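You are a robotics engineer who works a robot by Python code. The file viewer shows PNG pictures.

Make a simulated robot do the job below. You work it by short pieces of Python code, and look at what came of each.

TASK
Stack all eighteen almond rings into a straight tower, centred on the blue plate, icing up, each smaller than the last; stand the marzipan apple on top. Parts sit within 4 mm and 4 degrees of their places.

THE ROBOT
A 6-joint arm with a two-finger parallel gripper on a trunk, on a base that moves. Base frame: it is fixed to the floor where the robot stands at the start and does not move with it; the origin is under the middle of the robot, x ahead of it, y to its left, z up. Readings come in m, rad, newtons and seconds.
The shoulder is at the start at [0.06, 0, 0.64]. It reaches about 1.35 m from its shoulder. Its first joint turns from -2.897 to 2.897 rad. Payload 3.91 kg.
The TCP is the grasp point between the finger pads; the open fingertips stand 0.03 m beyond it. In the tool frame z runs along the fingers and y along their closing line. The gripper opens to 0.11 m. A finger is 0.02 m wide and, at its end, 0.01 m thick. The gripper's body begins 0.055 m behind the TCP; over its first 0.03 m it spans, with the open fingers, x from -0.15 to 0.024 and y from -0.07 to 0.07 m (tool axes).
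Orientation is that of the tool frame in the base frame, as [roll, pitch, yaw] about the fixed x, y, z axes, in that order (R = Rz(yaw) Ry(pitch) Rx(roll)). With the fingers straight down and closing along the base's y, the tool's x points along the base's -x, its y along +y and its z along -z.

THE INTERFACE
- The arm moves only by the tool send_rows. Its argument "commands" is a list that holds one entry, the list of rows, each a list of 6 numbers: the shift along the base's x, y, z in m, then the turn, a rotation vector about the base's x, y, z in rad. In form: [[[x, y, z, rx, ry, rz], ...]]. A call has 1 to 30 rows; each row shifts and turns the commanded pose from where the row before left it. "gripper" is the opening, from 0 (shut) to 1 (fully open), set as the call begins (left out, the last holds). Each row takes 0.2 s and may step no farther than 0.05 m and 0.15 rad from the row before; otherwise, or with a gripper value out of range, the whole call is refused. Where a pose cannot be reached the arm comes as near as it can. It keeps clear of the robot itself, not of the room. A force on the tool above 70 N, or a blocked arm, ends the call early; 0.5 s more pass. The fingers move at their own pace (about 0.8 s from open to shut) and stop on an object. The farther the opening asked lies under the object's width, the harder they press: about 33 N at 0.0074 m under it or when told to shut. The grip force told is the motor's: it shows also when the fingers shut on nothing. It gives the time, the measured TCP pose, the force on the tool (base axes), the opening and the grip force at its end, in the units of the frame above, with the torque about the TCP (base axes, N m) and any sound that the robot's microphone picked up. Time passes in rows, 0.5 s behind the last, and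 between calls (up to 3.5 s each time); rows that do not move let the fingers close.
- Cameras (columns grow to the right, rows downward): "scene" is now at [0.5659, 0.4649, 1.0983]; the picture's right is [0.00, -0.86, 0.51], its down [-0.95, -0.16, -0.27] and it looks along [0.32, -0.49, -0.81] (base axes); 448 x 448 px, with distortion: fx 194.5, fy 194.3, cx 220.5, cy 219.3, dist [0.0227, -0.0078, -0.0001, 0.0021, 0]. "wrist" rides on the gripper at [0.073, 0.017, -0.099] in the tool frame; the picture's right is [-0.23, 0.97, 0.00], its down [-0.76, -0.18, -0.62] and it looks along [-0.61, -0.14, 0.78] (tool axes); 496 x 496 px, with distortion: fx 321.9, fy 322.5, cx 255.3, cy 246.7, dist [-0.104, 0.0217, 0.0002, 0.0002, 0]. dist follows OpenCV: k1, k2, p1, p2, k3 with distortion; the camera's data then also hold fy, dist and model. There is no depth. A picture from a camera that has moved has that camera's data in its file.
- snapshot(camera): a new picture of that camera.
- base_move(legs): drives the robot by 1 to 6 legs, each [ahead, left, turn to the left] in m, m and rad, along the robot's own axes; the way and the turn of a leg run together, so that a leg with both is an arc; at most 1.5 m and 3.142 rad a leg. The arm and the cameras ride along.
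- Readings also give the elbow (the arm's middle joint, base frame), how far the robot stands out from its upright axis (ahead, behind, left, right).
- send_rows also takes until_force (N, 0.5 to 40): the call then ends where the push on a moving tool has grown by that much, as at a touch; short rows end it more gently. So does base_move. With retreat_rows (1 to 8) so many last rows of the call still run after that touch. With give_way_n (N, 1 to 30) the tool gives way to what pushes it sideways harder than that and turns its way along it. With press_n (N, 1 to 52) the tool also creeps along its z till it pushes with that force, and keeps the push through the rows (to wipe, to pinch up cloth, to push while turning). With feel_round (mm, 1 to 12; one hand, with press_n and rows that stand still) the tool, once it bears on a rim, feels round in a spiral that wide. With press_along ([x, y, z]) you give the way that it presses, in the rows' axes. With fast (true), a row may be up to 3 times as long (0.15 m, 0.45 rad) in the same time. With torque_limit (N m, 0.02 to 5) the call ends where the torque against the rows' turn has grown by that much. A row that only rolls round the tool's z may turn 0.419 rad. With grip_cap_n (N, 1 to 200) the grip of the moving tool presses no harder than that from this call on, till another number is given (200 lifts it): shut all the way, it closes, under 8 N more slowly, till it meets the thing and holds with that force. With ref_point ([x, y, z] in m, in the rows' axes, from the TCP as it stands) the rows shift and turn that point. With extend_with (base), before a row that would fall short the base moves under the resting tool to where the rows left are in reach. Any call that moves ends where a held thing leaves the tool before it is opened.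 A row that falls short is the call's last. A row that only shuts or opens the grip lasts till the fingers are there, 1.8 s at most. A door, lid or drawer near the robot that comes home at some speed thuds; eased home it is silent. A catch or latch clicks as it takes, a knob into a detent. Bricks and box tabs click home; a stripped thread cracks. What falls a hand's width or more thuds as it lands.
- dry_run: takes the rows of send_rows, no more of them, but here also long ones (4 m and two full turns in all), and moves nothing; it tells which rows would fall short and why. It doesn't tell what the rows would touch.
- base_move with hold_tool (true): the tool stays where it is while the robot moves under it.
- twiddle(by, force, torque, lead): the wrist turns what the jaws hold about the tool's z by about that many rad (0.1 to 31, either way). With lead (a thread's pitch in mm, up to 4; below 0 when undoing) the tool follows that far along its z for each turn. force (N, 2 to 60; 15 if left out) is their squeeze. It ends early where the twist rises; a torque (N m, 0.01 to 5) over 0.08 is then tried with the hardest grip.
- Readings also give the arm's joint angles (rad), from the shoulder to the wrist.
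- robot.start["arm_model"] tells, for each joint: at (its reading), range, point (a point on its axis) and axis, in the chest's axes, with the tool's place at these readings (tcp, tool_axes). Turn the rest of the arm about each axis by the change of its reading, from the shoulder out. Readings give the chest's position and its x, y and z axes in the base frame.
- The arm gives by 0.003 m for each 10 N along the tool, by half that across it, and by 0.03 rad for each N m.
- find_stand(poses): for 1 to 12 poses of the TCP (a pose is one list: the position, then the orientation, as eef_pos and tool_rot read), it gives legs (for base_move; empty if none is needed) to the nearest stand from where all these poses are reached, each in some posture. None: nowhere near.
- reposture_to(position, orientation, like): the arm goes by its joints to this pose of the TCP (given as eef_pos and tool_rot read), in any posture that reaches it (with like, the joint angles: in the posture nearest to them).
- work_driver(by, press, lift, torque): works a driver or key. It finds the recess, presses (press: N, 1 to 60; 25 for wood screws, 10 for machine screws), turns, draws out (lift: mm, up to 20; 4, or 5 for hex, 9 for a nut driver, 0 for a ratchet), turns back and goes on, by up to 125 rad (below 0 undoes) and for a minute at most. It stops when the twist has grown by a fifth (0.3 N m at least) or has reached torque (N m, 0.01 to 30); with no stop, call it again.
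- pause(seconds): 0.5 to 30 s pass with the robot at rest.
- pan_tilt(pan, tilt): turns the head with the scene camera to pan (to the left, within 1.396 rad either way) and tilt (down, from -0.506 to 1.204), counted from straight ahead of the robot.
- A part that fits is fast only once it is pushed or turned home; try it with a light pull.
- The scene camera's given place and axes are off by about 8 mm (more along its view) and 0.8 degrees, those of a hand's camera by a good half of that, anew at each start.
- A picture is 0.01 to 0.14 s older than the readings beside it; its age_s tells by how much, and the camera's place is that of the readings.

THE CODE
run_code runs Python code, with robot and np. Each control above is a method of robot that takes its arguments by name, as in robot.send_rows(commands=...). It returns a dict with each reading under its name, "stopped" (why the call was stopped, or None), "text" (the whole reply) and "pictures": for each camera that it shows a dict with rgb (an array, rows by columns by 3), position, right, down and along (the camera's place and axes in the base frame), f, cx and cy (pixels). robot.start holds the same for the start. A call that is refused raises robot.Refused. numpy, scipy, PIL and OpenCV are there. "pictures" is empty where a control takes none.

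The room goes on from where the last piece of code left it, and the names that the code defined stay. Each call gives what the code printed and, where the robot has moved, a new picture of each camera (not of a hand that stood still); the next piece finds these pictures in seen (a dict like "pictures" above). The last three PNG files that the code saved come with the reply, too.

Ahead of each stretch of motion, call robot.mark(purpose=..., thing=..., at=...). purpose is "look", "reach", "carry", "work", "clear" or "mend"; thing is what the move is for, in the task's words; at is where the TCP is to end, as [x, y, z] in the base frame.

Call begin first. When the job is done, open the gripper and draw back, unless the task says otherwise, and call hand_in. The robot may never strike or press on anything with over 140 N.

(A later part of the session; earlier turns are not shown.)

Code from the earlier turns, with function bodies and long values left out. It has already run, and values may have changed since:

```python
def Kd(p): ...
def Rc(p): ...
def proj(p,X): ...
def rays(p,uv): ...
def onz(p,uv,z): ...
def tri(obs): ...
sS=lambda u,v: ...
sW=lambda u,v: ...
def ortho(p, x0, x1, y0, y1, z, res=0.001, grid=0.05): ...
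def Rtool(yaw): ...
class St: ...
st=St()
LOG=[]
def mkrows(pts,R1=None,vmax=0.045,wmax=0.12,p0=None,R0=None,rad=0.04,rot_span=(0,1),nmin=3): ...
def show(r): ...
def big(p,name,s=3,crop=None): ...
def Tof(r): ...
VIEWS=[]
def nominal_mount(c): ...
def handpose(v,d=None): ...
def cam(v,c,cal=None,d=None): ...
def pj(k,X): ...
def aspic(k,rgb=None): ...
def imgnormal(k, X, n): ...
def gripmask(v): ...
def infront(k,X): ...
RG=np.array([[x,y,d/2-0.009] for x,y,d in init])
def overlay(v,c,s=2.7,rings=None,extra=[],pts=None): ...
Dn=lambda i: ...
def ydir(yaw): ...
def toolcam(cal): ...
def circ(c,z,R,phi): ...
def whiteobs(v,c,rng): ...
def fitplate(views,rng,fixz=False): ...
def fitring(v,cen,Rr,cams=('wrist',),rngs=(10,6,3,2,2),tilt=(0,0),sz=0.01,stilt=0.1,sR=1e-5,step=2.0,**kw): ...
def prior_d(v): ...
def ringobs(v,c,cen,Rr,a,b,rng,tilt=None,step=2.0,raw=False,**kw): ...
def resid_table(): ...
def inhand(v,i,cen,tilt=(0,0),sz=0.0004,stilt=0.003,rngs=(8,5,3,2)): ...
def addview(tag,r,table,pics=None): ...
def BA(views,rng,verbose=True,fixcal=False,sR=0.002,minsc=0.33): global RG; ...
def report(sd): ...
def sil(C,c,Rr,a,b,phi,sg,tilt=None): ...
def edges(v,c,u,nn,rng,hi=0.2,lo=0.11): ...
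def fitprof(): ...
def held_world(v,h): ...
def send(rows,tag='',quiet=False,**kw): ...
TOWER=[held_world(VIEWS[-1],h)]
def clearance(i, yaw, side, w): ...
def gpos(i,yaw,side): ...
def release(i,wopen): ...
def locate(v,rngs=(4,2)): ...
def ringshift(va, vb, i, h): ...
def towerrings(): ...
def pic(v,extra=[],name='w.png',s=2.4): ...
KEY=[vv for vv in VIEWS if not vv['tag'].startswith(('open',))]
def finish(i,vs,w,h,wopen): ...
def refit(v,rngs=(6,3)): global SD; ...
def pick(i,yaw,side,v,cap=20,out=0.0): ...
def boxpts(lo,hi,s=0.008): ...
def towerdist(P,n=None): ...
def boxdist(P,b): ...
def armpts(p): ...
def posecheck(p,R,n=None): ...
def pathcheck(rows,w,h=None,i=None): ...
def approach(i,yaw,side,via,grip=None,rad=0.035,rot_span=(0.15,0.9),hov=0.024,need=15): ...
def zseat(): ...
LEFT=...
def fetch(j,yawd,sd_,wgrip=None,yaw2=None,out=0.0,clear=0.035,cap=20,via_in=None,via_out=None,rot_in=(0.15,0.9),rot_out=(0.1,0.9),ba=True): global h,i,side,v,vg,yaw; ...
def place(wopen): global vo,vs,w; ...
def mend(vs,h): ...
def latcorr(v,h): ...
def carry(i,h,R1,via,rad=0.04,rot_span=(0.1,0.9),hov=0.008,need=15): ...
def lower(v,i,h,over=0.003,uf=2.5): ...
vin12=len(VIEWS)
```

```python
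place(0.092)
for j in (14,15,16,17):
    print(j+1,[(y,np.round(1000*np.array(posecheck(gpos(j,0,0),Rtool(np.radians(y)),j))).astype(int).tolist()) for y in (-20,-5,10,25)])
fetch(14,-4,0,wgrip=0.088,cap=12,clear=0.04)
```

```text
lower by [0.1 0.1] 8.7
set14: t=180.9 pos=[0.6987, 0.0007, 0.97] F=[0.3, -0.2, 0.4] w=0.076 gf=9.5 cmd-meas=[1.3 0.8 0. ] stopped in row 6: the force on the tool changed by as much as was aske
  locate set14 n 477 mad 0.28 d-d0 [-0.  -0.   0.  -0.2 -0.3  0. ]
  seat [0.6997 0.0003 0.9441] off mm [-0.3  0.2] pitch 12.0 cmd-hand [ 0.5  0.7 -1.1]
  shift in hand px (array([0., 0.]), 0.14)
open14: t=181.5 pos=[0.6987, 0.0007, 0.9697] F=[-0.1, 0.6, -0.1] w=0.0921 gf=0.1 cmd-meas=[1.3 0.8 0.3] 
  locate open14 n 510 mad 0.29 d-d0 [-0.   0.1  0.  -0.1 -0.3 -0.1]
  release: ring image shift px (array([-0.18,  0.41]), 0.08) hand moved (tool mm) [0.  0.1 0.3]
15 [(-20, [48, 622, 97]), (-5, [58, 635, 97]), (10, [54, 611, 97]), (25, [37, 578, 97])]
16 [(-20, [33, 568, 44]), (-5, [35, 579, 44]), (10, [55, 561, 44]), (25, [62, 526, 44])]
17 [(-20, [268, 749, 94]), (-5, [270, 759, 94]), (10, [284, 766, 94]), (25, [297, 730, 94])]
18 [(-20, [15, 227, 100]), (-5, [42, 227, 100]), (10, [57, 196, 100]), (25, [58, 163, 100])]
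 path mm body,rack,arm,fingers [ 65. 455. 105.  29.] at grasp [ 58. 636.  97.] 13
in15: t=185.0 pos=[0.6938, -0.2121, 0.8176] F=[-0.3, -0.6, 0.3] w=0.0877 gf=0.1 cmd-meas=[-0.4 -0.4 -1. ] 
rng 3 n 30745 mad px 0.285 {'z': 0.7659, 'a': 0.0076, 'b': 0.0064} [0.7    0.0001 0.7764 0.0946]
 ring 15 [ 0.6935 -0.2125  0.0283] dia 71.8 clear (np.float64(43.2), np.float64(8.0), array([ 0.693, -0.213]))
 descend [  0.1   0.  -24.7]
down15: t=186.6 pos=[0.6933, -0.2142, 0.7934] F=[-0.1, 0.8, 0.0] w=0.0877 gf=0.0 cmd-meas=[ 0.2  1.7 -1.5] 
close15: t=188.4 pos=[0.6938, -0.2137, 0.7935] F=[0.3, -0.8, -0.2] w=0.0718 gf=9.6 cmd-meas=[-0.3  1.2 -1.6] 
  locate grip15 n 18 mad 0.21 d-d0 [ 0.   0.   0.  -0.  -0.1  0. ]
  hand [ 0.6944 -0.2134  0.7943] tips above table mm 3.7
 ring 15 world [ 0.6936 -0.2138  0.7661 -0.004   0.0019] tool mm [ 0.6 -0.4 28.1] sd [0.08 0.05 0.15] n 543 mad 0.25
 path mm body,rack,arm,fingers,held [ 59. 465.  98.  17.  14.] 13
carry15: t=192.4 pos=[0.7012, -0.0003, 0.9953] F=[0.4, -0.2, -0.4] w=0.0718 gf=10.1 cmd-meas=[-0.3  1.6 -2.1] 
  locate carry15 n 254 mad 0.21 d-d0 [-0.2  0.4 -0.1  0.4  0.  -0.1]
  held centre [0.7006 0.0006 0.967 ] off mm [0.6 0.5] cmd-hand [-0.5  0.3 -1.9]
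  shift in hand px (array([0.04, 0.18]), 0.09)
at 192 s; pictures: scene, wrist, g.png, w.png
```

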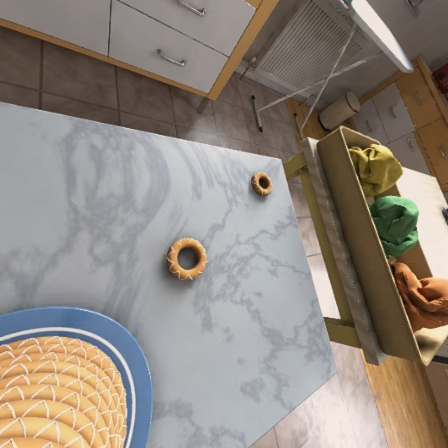

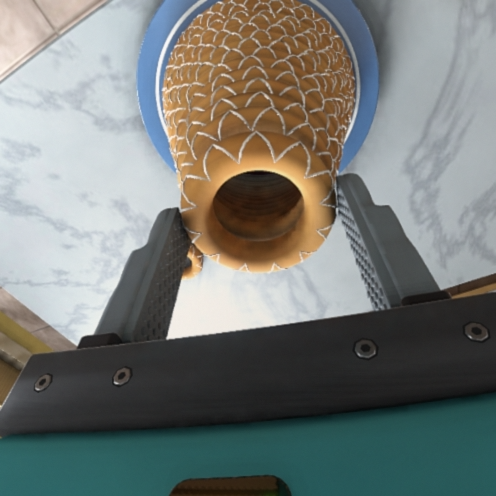

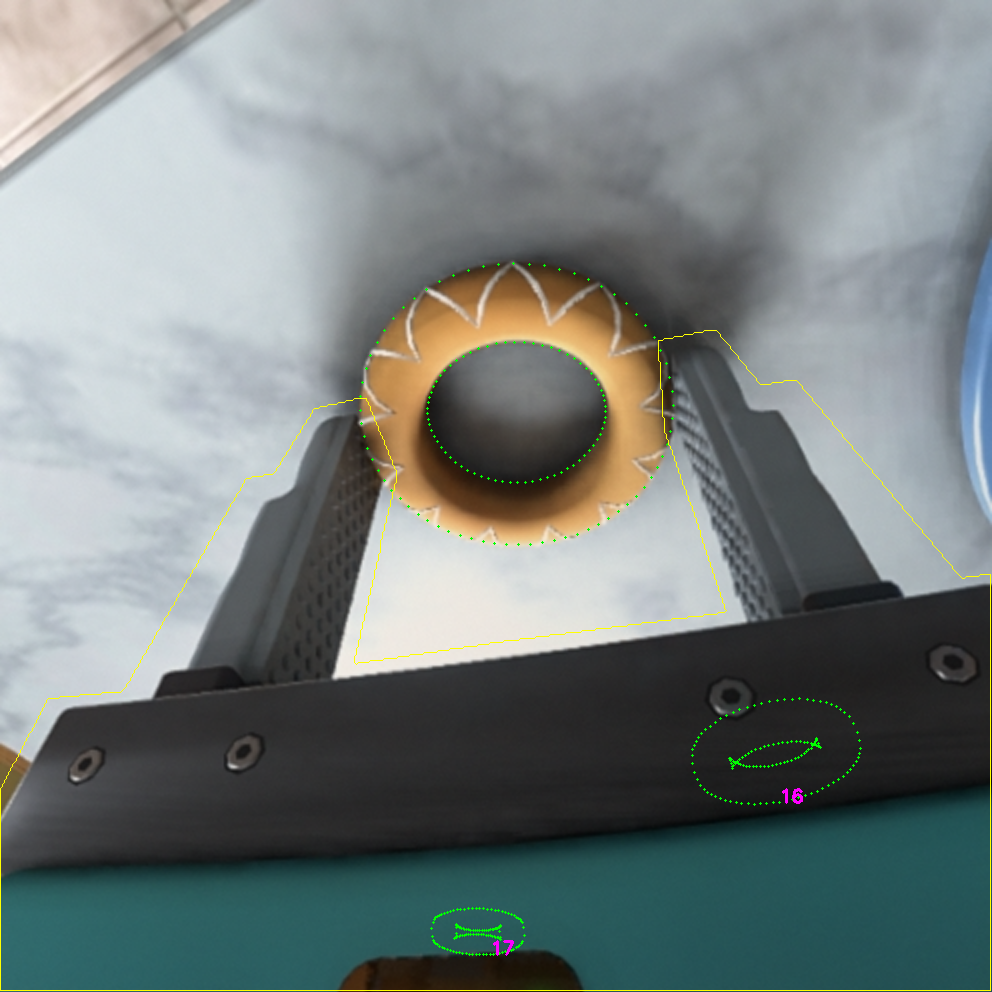

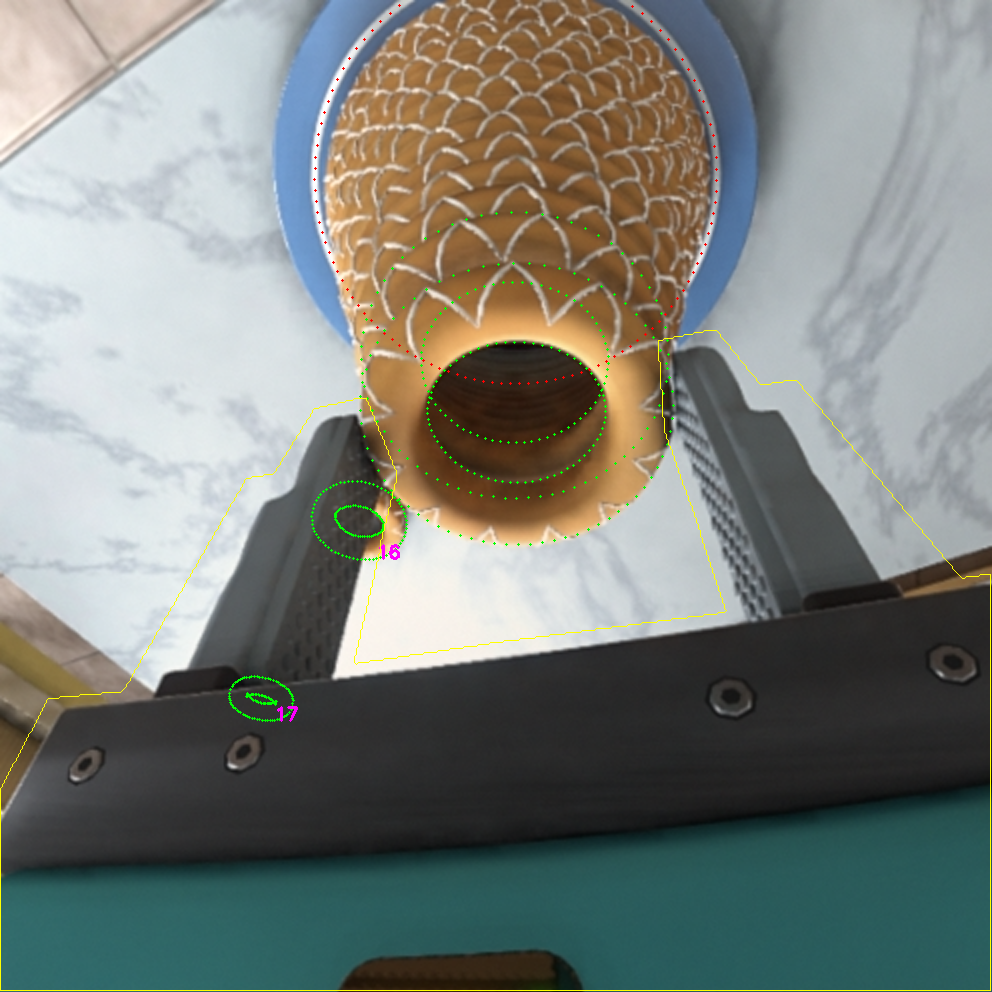

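```python
place(0.086)
fetch(15,22,0,wgrip=0.081,yaw2=6,cap=12,clear=0.04,rot_in=(0.1,0.7),rot_out=(0.3,0.9))
```

```text
lower by [-0.2 -0.2] 9.9
set15: t=194.0 pos=[0.7021, -0.0004, 0.985] F=[0.6, -0.3, -0.2] w=0.0718 gf=9.2 cmd-meas=[-1.4  1.5  0. ] stopped in row 6: the force on the tool changed by as much as was aske
  locate set15 n 263 mad 0.25 d-d0 [-0.1  0.3 -0.1  0.4 -0.1 -0.1]
  seat [ 0.7004 -0.0004  0.9573] off mm [ 0.3 -0.5] pitch 13.2 cmd-hand [-0.4  1.1 -0.4]
  shift in hand px (array([0.03, 0.15]), 0.09)
open15: t=194.6 pos=[0.7021, -0.0003, 0.9848] F=[0.0, -0.2, 0.9] w=0.0855 gf=0.1 cmd-meas=[-1.4  1.4  0.2] 
  locate open15 n 311 mad 0.25 d-d0 [-0.   0.1 -0.2  0.2 -0.1  0. ]
  release: ring image shift px (array([-0.23,  0.23]), 0.07) hand moved (tool mm) [-0.  -0.   0.3]
 path mm body,rack,arm,fingers [ 67. 461.  56.  32.] at grasp [ 60. 532.  44.] 14
in16: t=199.2 pos=[0.8685, -0.1612, 0.8141] F=[0.2, -0.2, 0.9] w=0.0826 gf=0.3 cmd-meas=[-1.3  1.5  2.5] 
rng 3 n 31059 mad px 0.286 {'z': 0.7659, 'a': 0.0076, 'b': 0.0064} [0.7    0.0001 0.7764 0.0946]
 ring 16 [ 0.8673 -0.1597  0.0244] dia 64.0 clear (np.float64(65.4), np.float64(9.3), array([ 0.867, -0.16 ]))
 descend [ -0.5   1.6 -23.5]
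down16: t=200.7 pos=[0.8664, -0.1599, 0.7925] F=[0.3, -0.1, 0.0] w=0.0815 gf=0.1 cmd-meas=[0.3 1.9 0.6] 
close16: t=202.5 pos=[0.8662, -0.1595, 0.7924] F=[1.5, 0.6, 1.9] w=0.063 gf=10.0 cmd-meas=[0.5 1.5 0.7] 
  locate grip16 n 50 mad 0.59 d-d0 [ 0.  -0.1  0.1 -0.  -0.1 -0. ]
  hand [ 0.8663 -0.1598  0.7928] tips above table mm 2.2
 ring 16 world [ 0.8666 -0.1599  0.7665 -0.0012  0.001 ] tool mm [-0.2 -0.3 26.3] sd [0.1  0.04 0.17] n 468 mad 0.28
 path mm body,rack,arm,fingers,held [ 60. 457.  45.  15.  14.] 14
carry16: t=206.2 pos=[0.7006, 0.0006, 1.0044] F=[-0.2, -0.3, 0.7] w=0.063 gf=9.8 cmd-meas=[-0.6  0.7 -0.3] 
  locate carry16 n 207 mad 0.15 d-d0 [ 0.1 -0.1 -0.1 -0.1 -0.2 -0.2]
  held centre [0.7012 0.0009 0.9786] off mm [1.2 0.8] cmd-hand [-0.9  0.2 -0.7]
  shift in hand px (array([0.09, 0.  ]), 0.17)
at 206 s; pictures: scene, wrist, g.png, w.png
```

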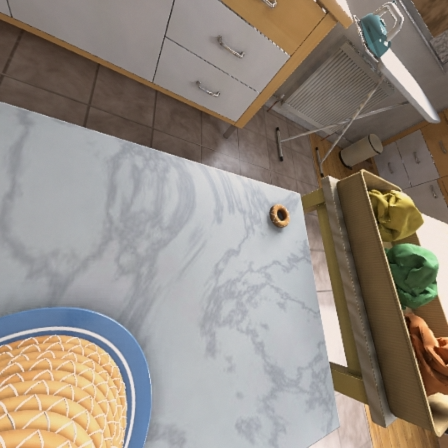

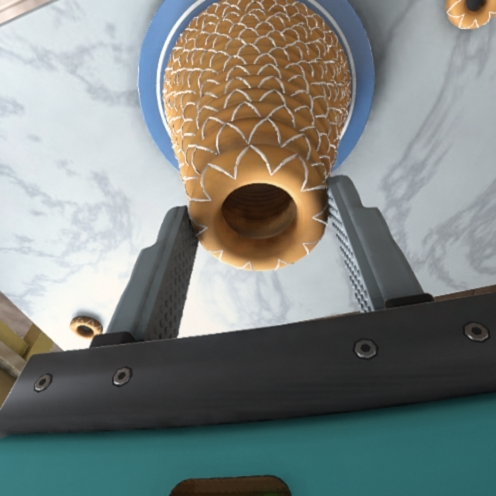

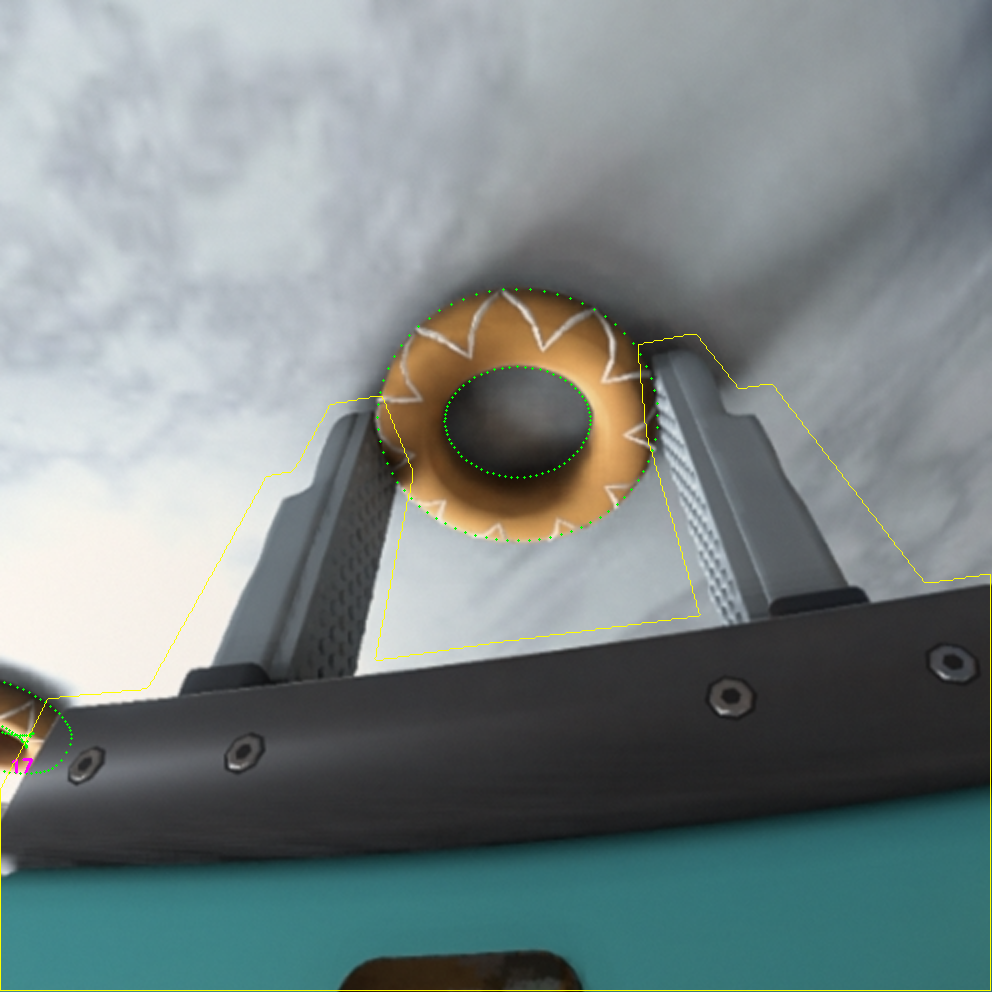

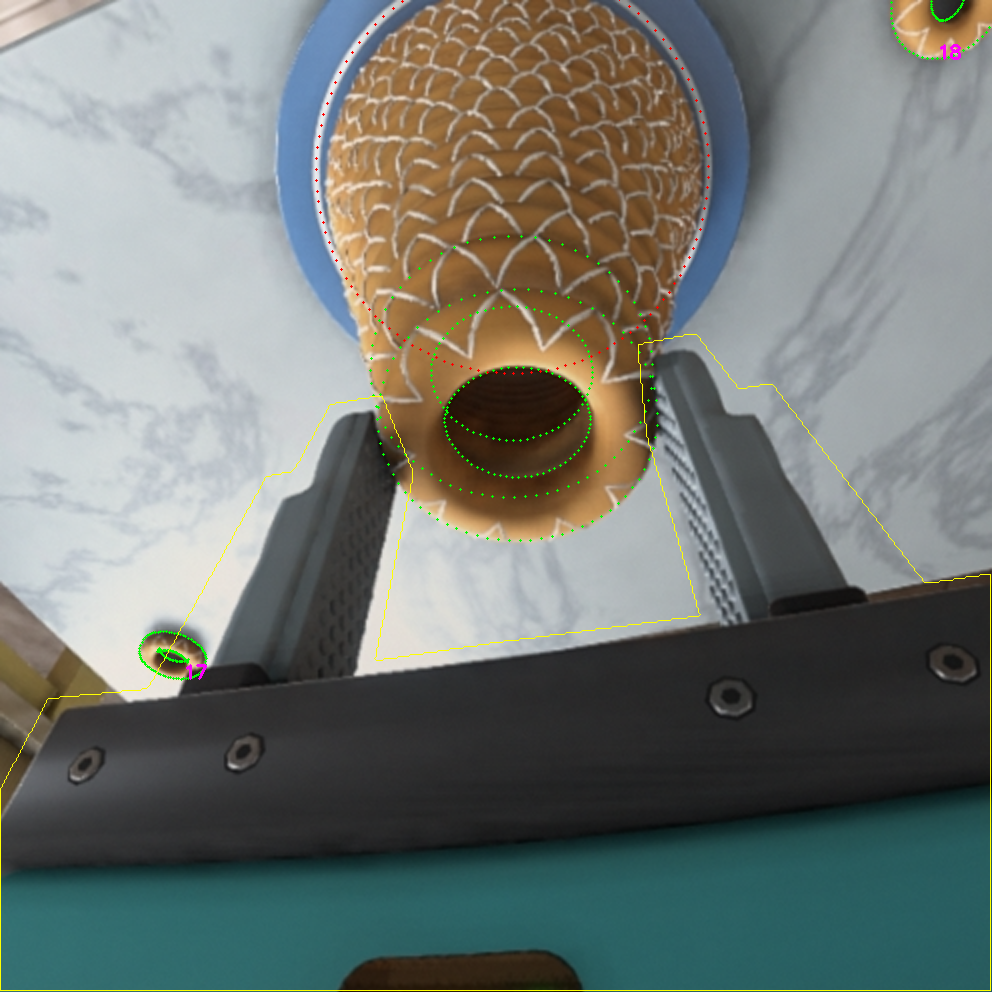

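```python
place(0.078)
print(robot.dry_run(commands=[[np.r_[gpos(16,0,0)-st.p,0,0,0].tolist()]])['text'])
fetch(16,6,0,wgrip=0.074,cap=12,clear=0.04)
```

```text
lower by [-0.5 -0.4] 8.7
set16: t=207.8 pos=[0.7002, -0.0002, 0.996] F=[0.2, 0.2, 1.1] w=0.063 gf=10.9 cmd-meas=[-0.7  1.1  0. ] stopped in row 6: the force on the tool changed by as much as was aske
  locate set16 n 205 mad 0.16 d-d0 [-0.2  0.3 -0.1  0.5  0.2 -0.2]
  seat [0.7003 0.0004 0.9699] off mm [0.2 0.3] pitch 12.6 cmd-hand [-0.5  0.3 -0.2]
  shift in hand px (array([0.09, 0.05]), 0.17)
open16: t=208.4 pos=[0.7002, -0.0003, 0.9957] F=[0.4, -0.7, -0.3] w=0.078 gf=0.1 cmd-meas=[-0.7  1.2  0.3] 
  locate open16 n 194 mad 0.15 d-d0 [-0.1  0.3 -0.1  0.5  0.1 -0.2]
  release: ring image shift px (array([0.42, 0.08]), 0.09) hand moved (tool mm) [-0.  -0.2  0.3]
every row is in reach
 path mm body,rack,arm,fingers [ 78. 452.  76.  35.] at grasp [279. 768.  94.] 20
in17: t=212.0 pos=[0.991, -0.2928, 1.0363] F=[-0.1, 0.0, 0.5] w=0.0743 gf=0.0 cmd-meas=[  45.   -45.7 -219.7] 
  | out of reach, approached as far as the arm can: row 13 (row 13: joint 5 at its end (1 is at the shoulder); short by 0.037 m and 0.0 rad)
rng 3 n 31207 mad px 0.287 {'z': 0.7659, 'a': 0.0076, 'b': 0.0064} [0.7    0.0001 0.7764 0.0946]
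 ring 17 [ 1.036  -0.3385  0.0207] dia 56.5 clear (np.float64(319.1), np.float64(8.9), array([ 1.036, -0.339]))
 descend [  44.7  -45.  -134. ]
down17: t=212.8 pos=[0.9912, -0.2965, 1.0347] F=[0.0, 0.2, 0.3] w=0.0743 gf=0.0 cmd-meas=[  89.5  -87.  -352.1] 
  | out of reach, approached as far as the arm can: row 1 (row 1: joint 5 at its end (1 is at the shoulder); short by 0.028 m and 0.0 rad)
close17: t=217.7 pos=[0.9912, -0.2963, 1.0343] F=[0.2, -1.0, -0.4] w=0.0 gf=5.5 cmd-meas=[  89.5  -87.2 -351.7] 
  hand [ 0.9915 -0.2955  1.0351] tips above table mm 244.5
 ring 17 world [ 1.0353 -0.3387  0.7658 -0.0001  0.0001] tool mm [-38.7 -48.4 269.2] sd [0.23 0.2  0.39] n 151 mad 0.43
 path mm body,rack,arm,fingers,held [332. 578.  63. 258.  14.] 30
carry17: t=219.9 pos=[0.9902, -0.2939, 1.0309] F=[-0.7, -0.7, -0.3] w=0.0 gf=5.1 cmd-meas=[-333.5  339.   228.7] 
  held centre [ 1.0359 -0.3385  0.763 ] off mm [ 335.9 -338.6] cmd-hand [-333.2  338.9  227.9]
  shift in hand px (array([0.3 , 1.03]), 0.06)
at 220 s; pictures: scene, wrist, g.png, w.png
```

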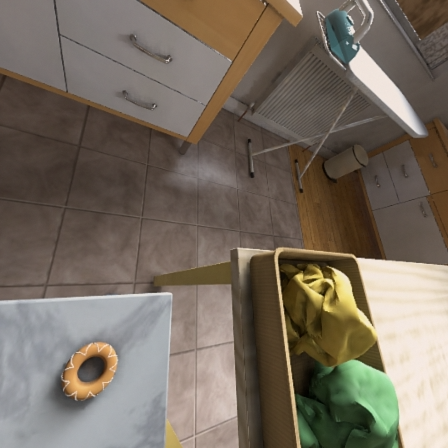

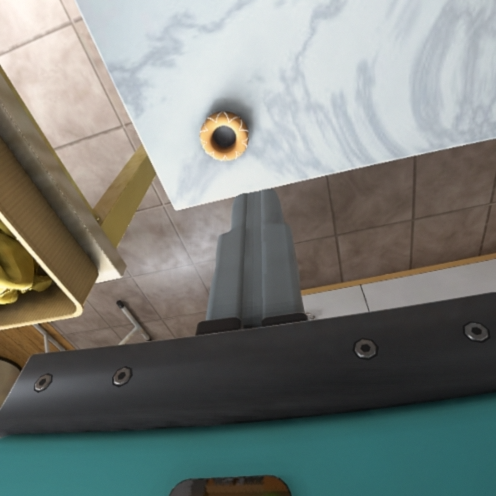

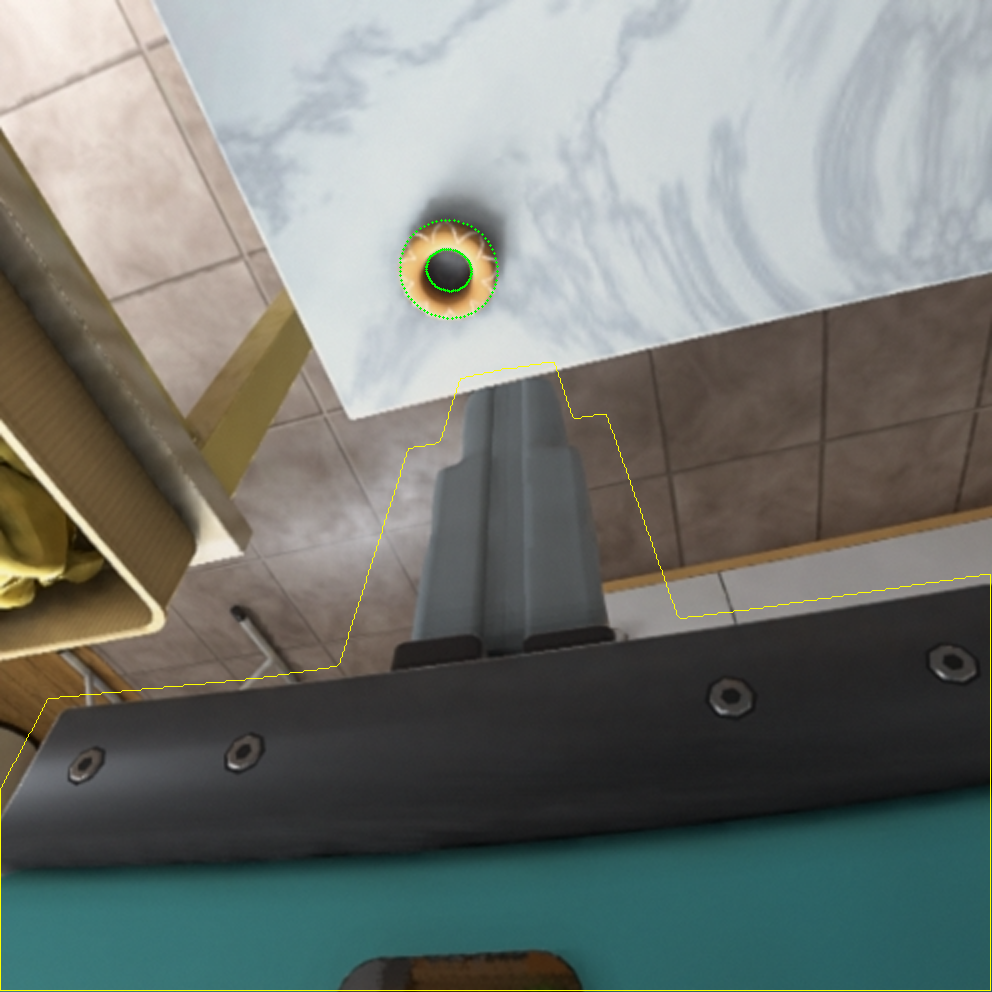

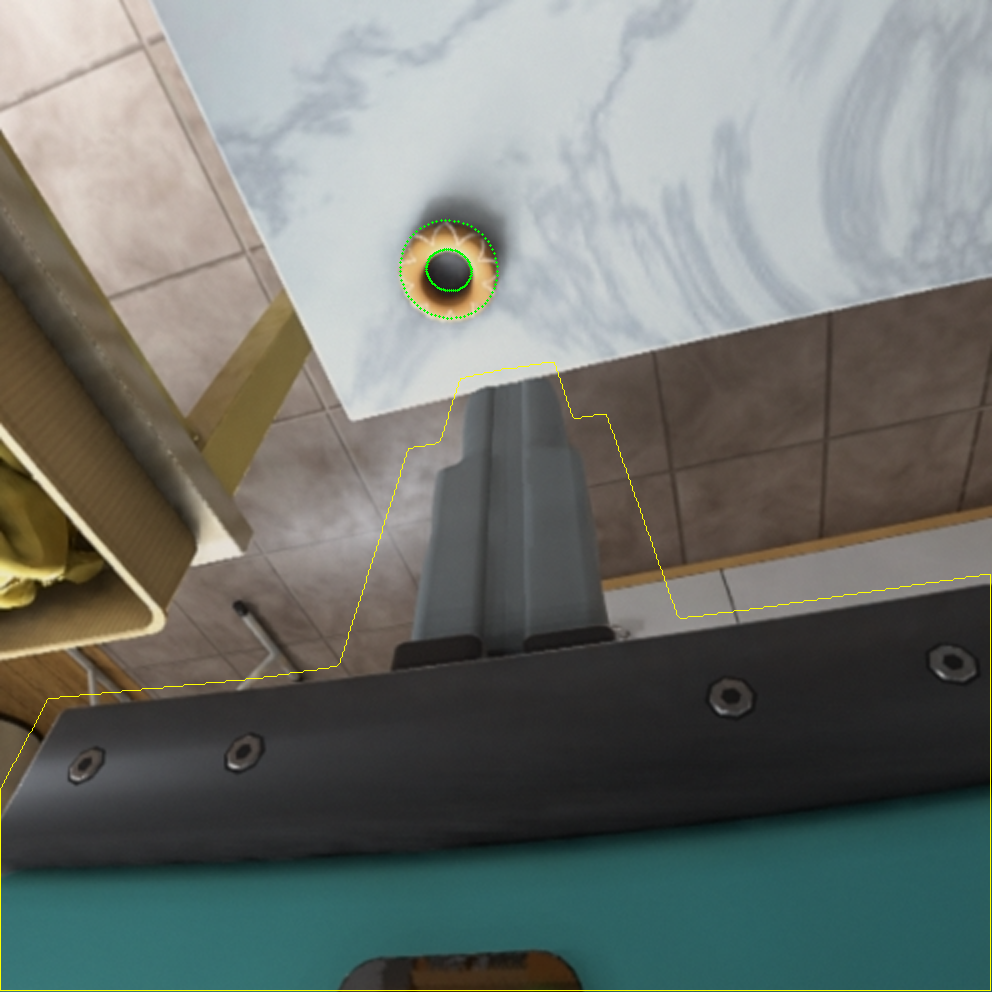

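```python
for t,rr in LOG[-4:]: print(t,'\n',rr['text'],'\n',rr['stopped'],'\n')
LEFT.append(16); LEFT.sort(); print(LEFT,len(TOWER))
st.p=np.array(st.last['eef_pos']); st.R=Rtool(np.radians(6))
g=gpos(16,0,0)
rows=mkrows([[1.005,-0.31,0.94],g+[0,0,0.075],g+[0,0,0.03]],rad=0.04)
print(np.round(rows[:,:3],3)); print(robot.dry_run(commands=[rows.tolist()])['text'])
```

```text
down17 
 time: 212.8
eef_pos: [0.9912, -0.2965, 1.0347]
tool_rot: [3.137, 0.004, -3.037]
force: [0.0, 0.2, 0.3]
wrist_torque: [-0.03, 0.0, 0.01]
gripper_width: 0.0743
finger_force: 0.0
joint angles: [0.309, 0.927, 0.0, 0.176, 0.005, 2.032, -0.41]
elbow: [0.5358, -0.1535, 0.9577]
out of reach, approached as far as the arm can: row 1 (row 1: joint 5 at its end (1 is at the shoulder); short by 0.028 m and 0.0 rad)
joints allow a turn about the tool's z of: [2.618, -1.92]
robot x, y, heading: [0.002, 0.0001, -0.002]
stands out: [1.149, 0.304, 0.305, 0.356]
chest position: [0.0635, -0.0005, 0.6397]
chest axes: [[1.0, 0.0, -0.0063], [0.0, 1.0, 0.0017], [0.0063, -0.0017, 1.0]]
head pan, tilt: [-0.539, -0.323] 
 None 

close17 
 time: 217.7
eef_pos: [0.9912, -0.2963, 1.0343]
tool_rot: [3.137, 0.002, -3.037]
force: [0.2, -1.0, -0.4]
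mean force: [0.03, -0.01, -0.01]
wrist_torque: [0.03, -0.02, 0.03]
gripper_width: 0.0
finger_force: 5.5
joint angles: [0.309, 0.925, 0.0, 0.178, 0.005, 2.032, -0.41]
elbow: [0.5382, -0.1513, 0.9605]
joints allow a turn about the tool's z of: [2.618, -1.92]
robot x, y, heading: [0.002, 0.0001, -0.002]
stands out: [1.149, 0.304, 0.305, 0.356]
chest position: [0.0635, -0.0005, 0.6397]
chest axes: [[1.0, 0.0, -0.0063], [0.0, 1.0, 0.0017], [0.0063, -0.0017, 1.0]]
head pan, tilt: [-0.539, -0.323] 
 None 

carry17 
 time: 218.4
eef_pos: [0.9915, -0.2937, 1.0359]
tool_rot: [-3.141, 0.005, -3.037]
force: [0.9, 0.3, -0.2]
wrist_torque: [0.0, -0.02, 0.0]
gripper_width: 0.0
finger_force: 5.4
joint angles: [0.305, 0.906, 0.0, 0.215, 0.0, 2.009, -0.41]
elbow: [0.5351, -0.1508, 0.9715]
out of reach, approached as far as the arm can: row 1 (row 1: joint 5 at its end (1 is at the shoulder); short by 0.006 m and 0.0 rad)
joints allow a turn about the tool's z of: [2.618, -1.92]
robot x, y, heading: [0.002, 0.0001, -0.002]
stands out: [1.148, 0.304, 0.305, 0.354]
chest position: [0.0635, -0.0005, 0.6397]
chest axes: [[1.0, 0.0, -0.0063], [0.0, 1.0, 0.0017], [0.0063, -0.0017, 1.0]]
head pan, tilt: [-0.539, -0.323] 
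 None 

carry17 
 time: 219.9
eef_pos: [0.9902, -0.2939, 1.0309]
tool_rot: [-3.139, 0.009, -3.037]
force: [-0.7, -0.7, -0.3]
wrist_torque: [0.0, -0.03, 0.0]
gripper_width: 0.0
finger_force: 5.1
joint angles: [0.307, 0.838, 0.0, 0.363, 0.0, 1.923, -0.41]
elbow: [0.5127, -0.1404, 0.999]
joints allow a turn about the tool's z of: [2.793, -2.094]
robot x, y, heading: [0.002, 0.0001, -0.002]
stands out: [1.146, 0.304, 0.305, 0.354]
chest position: [0.0633, -0.0004, 0.6397]
chest axes: [[1.0, 0.0, -0.0059], [0.0, 1.0, 0.0016], [0.0059, -0.0016, 1.0]]
head pan, tilt: [-0.539, -0.323] 
 None 

[16, 17] 16
[[ 0.001 -0.001 -0.007]
 [ 0.003 -0.003 -0.017]
 [ 0.004 -0.005 -0.027]
 [ 0.008 -0.008 -0.036]
 [ 0.012 -0.011 -0.034]
 [ 0.012 -0.011 -0.034]
 [ 0.005 -0.004 -0.027]
 [ 0.001 -0.001 -0.018]
 [ 0.     0.    -0.007]]
every row is in reach
at 220 s; pictures: scene, wrist
```

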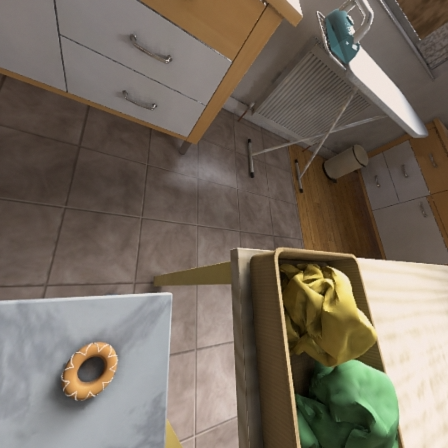

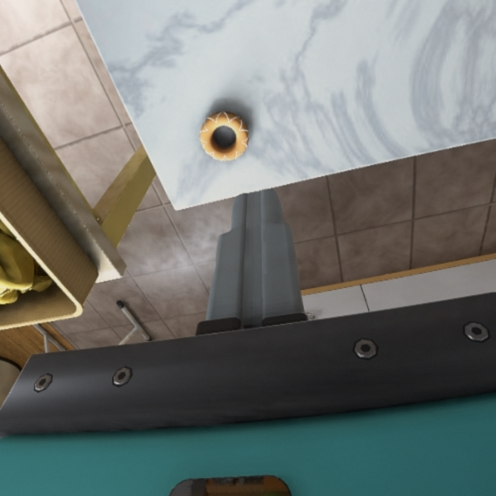

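```python
_send=send
def send(rows,tag='',**kw):
    rows=np.array(rows,float)
    if np.abs(rows[:,:3]).sum()>0.06:
        assert len(rows)<=30
        t=robot.dry_run(commands=[rows.tolist()])['text']; assert 'every row is in reach' in t,t
    r=_send(rows,tag,**kw)
    assert 'out of reach' not in r['text']
    return r
i=16; yaw=np.radians(6); side=0
KEY[:]=[k for k in KEY if k['tag']!='in17']
robot.mark(purpose='mend',thing='almond ring 17',at=g.tolist())
r=send(rows,'in17b',gripper=0.074/0.11)
v=addview('in17b',r,LEFT); refit(v,(3,)); print(RG[i],clearance(i,yaw,0,r['gripper_width']))
assert np.linalg.norm(handpose(v)[0]-st.p)<0.006
robot.mark(purpose='reach',thing='almond ring 17',at=g.tolist())
vg,h=pick(i,yaw,0,v,cap=12)
assert 0.05<st.last['gripper_width']<0.06
p0=st.p.copy()
v=carry(i,h,Rtool(np.radians(10)),lambda t:[p0+[0,0,0.07],[0.86,-0.165,t[2]+0.016],t+[0,0,0.012]],rad=[0.04,0.08,0.02])
print('  shift in hand px',ringshift(vg,v,i,h)); pic(v,[(held_world(v,h),RG[i,2],None,'')]+towerrings(),s=2)
```

```text
in17b: t=222.8 pos=[1.0374, -0.3391, 0.8208] F=[0.0, -0.2, 0.4] w=0.0741 gf=0.0 cmd-meas=[-1.4  0.6  1.8] 
rng 3 n 31219 mad px 0.287 {'z': 0.7659, 'a': 0.0076, 'b': 0.0064} [0.7001 0.0001 0.7764 0.0946]
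[ 1.0361 -0.3385  0.0207] (np.float64(319.3), np.float64(8.8), array([ 1.036, -0.338]))
 descend [ -0.4   0.7 -29.3]
down17: t=224.6 pos=[1.0365, -0.3388, 0.7915] F=[0.3, 0.1, 0.6] w=0.0741 gf=0.1 cmd-meas=[-0.9  1.   1.8] 
close17: t=226.4 pos=[1.0368, -0.3387, 0.7916] F=[0.4, 0.5, -0.9] w=0.0567 gf=9.7 cmd-meas=[-1.2  0.9  1.7] 
  hand [ 1.0369 -0.338   0.7918] tips above table mm 1.2
 ring 17 world [ 1.0371 -0.3382  0.767  -0.0009 -0.0017] tool mm [ 0.  -0.3 24.8] sd [0.13 0.06 0.2 ] n 326 mad 0.36
 path mm body,rack,arm,fingers,held [101. 453.  94.  14.  14.] 17
carry17: t=231.2 pos=[0.7005, 0.0026, 1.0141] F=[-0.2, -0.8, -0.1] w=0.0567 gf=10.3 cmd-meas=[-0.3 -1.3  1.2] 
  locate carry17 n 186 mad 0.18 d-d0 [ 0.2 -0.2  0.  -0.2 -0.4 -0.1]
  held centre [0.7009 0.0018 0.9897] off mm [0.9 1.7] cmd-hand [-0.4 -0.8  0.7]
  shift in hand px (array([-0.05,  0.22]), 0.17)
at 231 s; pictures: scene, wrist, g.png, w.png
```

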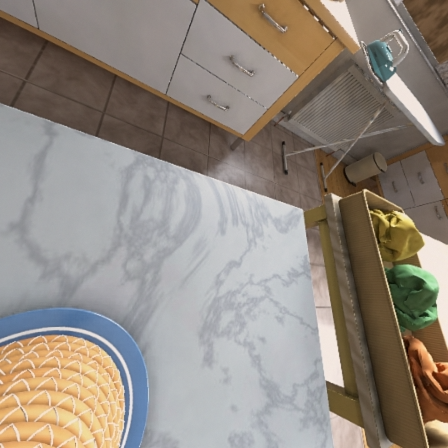

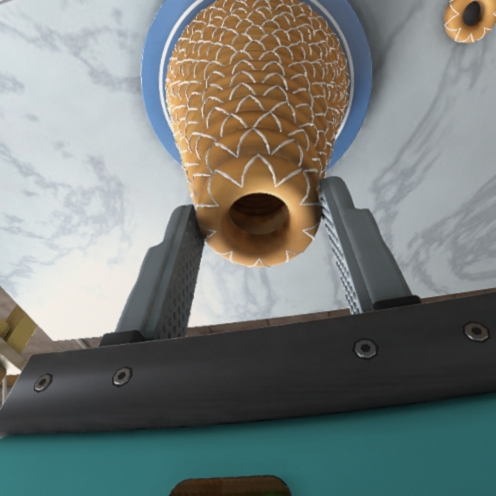

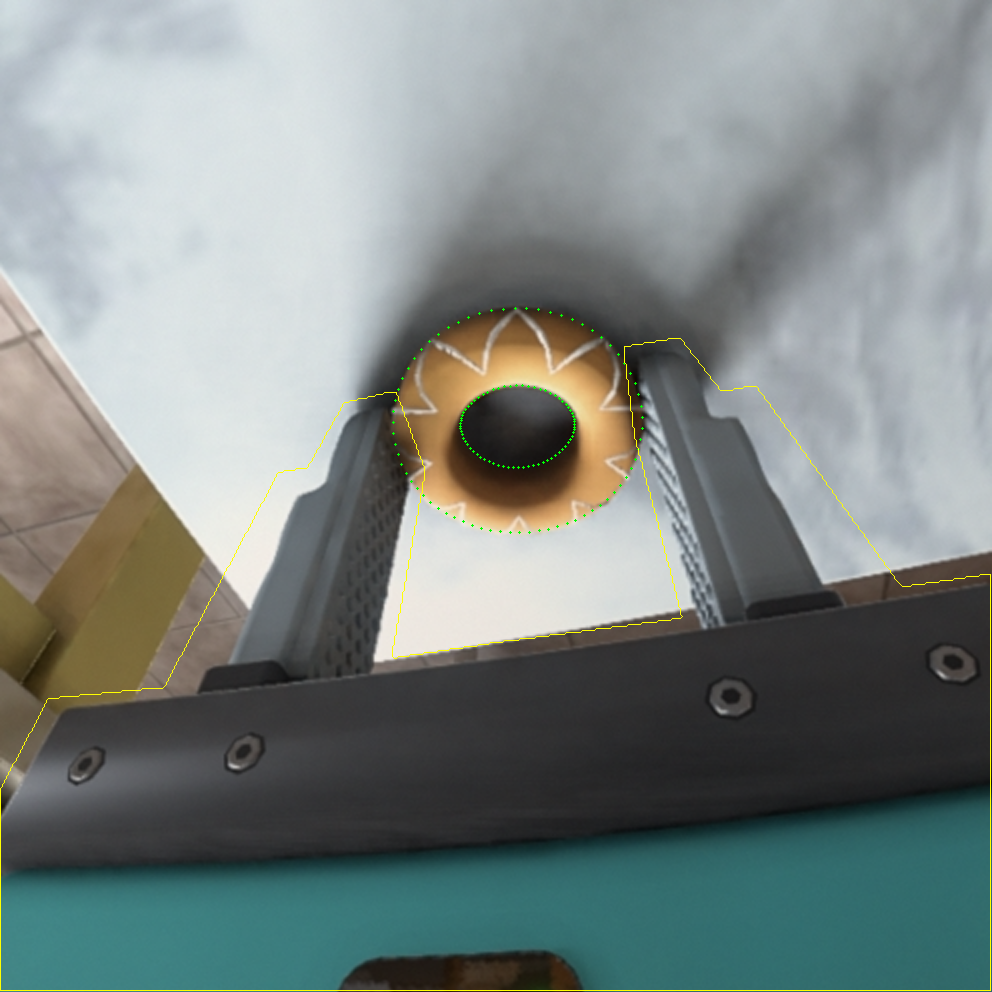

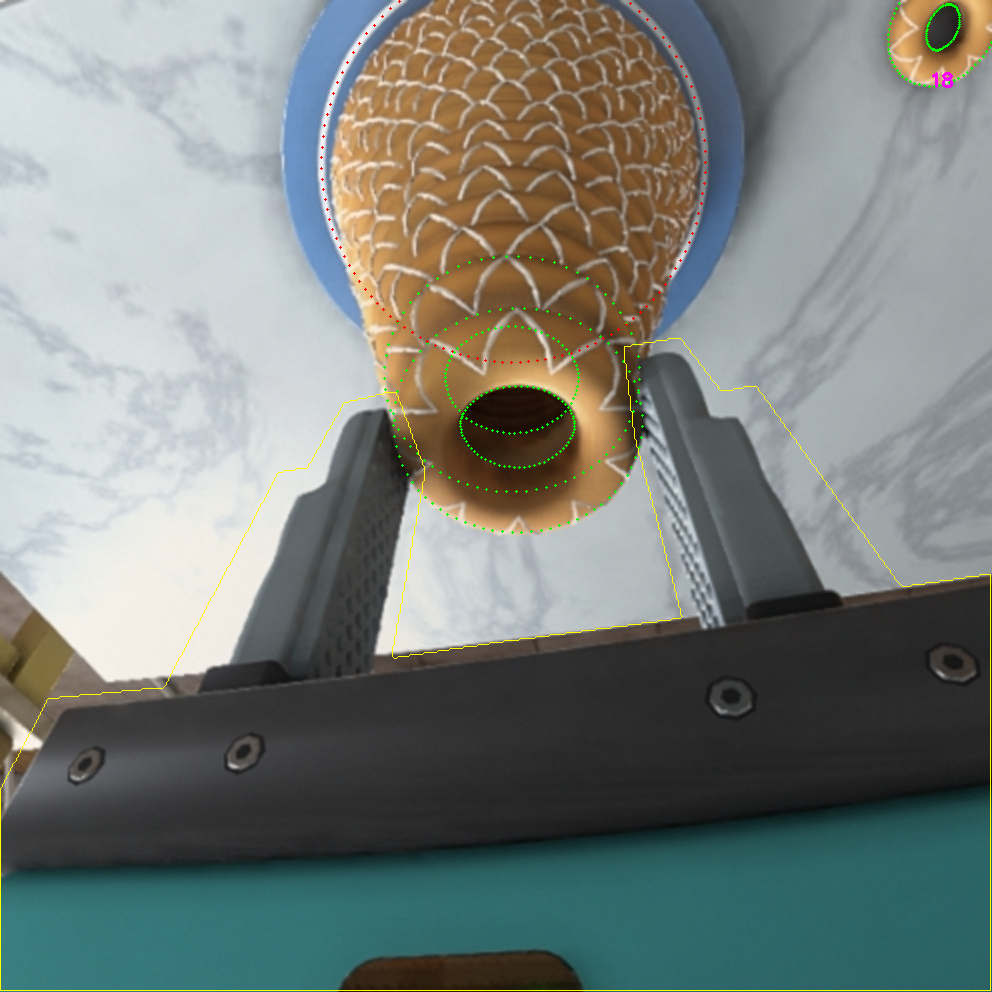

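```python
place(0.071)
vin18=len(VIEWS)
fetch(17,18,0,wgrip=0.066,yaw2=10,cap=12,clear=0.04,rot_in=(0.1,0.7),rot_out=(0.4,0.9))
```

```text
lower by [-0.5 -0.6] 7.3
set17: t=232.9 pos=[0.6999, 0.0009, 1.0058] F=[0.0, -0.6, 1.0] w=0.0567 gf=9.7 cmd-meas=[-0.2 -0.3  0. ] stopped in row 6: the force on the tool changed by as much as was aske
  locate set17 n 189 mad 0.17 d-d0 [ 0.3 -0.1 -0.  -0.  -0.4  0. ]
  seat [0.7002 0.001  0.9816] off mm [0.1 0.9] pitch 11.7 cmd-hand [-0.2 -0.6 -0.6]
  shift in hand px (array([-0.05,  0.23]), 0.17)
open17: t=233.5 pos=[0.6999, 0.0006, 1.0054] F=[-0.1, -0.2, 0.8] w=0.0706 gf=0.0 cmd-meas=[-0.2  0.   0.4] 
  locate open17 n 192 mad 0.17 d-d0 [ 0.3 -0.  -0.   0.  -0.5  0.1]
  release: ring image shift px (array([0.48, 0.11]), 0.11) hand moved (tool mm) [-0.1 -0.2  0.3]
 path mm body,rack,arm,fingers [ 66. 178. 107.  28.] at grasp [ 59. 178. 100.] 14
in18: t=236.8 pos=[0.6333, 0.204, 0.816] F=[0.6, 0.1, -0.2] w=0.0653 gf=0.0 cmd-meas=[-1.6 -1.7  0.6] 
rng 3 n 31472 mad px 0.287 {'z': 0.7659, 'a': 0.0076, 'b': 0.0064} [0.7    0.0001 0.7764 0.0946]
 ring 18 [0.6317 0.2024 0.0168] dia 48.7 clear (np.float64(55.3), np.float64(8.3), array([0.632, 0.202]))
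 descend [ -1.5  -1.2 -24.3]
down18: t=238.2 pos=[0.6309, 0.2024, 0.792] F=[0.0, -0.6, 0.2] w=0.0653 gf=0.1 cmd-meas=[-0.6 -1.3  0.3] 
close18: t=240.1 pos=[0.6311, 0.2025, 0.7925] F=[-0.3, 0.5, 0.9] w=0.0485 gf=9.6 cmd-meas=[-0.8 -1.4 -0.2] 
  locate grip18 n 60 mad 0.06 d-d0 [ 0.2  0.2 -0.1  0.1 -0.1  0.3]
  hand [0.6316 0.2024 0.7926] tips above table mm 2.0
 ring 18 world [ 0.6308  0.2018  0.7671 -0.0005 -0.0017] tool mm [ 1.1 -0.2 25.5] sd [0.16 0.06 0.24] n 247 mad 0.38
 path mm body,rack,arm,fingers,held [ 59. 179. 100.  14.  14.] 14
carry18: t=243.6 pos=[0.7021, -0.0, 1.0293] F=[-0.2, -0.2, 0.2] w=0.0485 gf=9.0 cmd-meas=[-0.8  1.4 -1.2] 
  locate carry18 n 141 mad 0.17 d-d0 [ 0.1  0.  -0.1  0.1 -0.3  0. ]
  held centre [0.7013 0.0004 1.0035] off mm [1.3 0.4] cmd-hand [-1.   0.4 -0.9]
  shift in hand px (array([0.05, 0.  ]), 0.14)
at 244 s; pictures: scene, wrist, g.png, w.png
```

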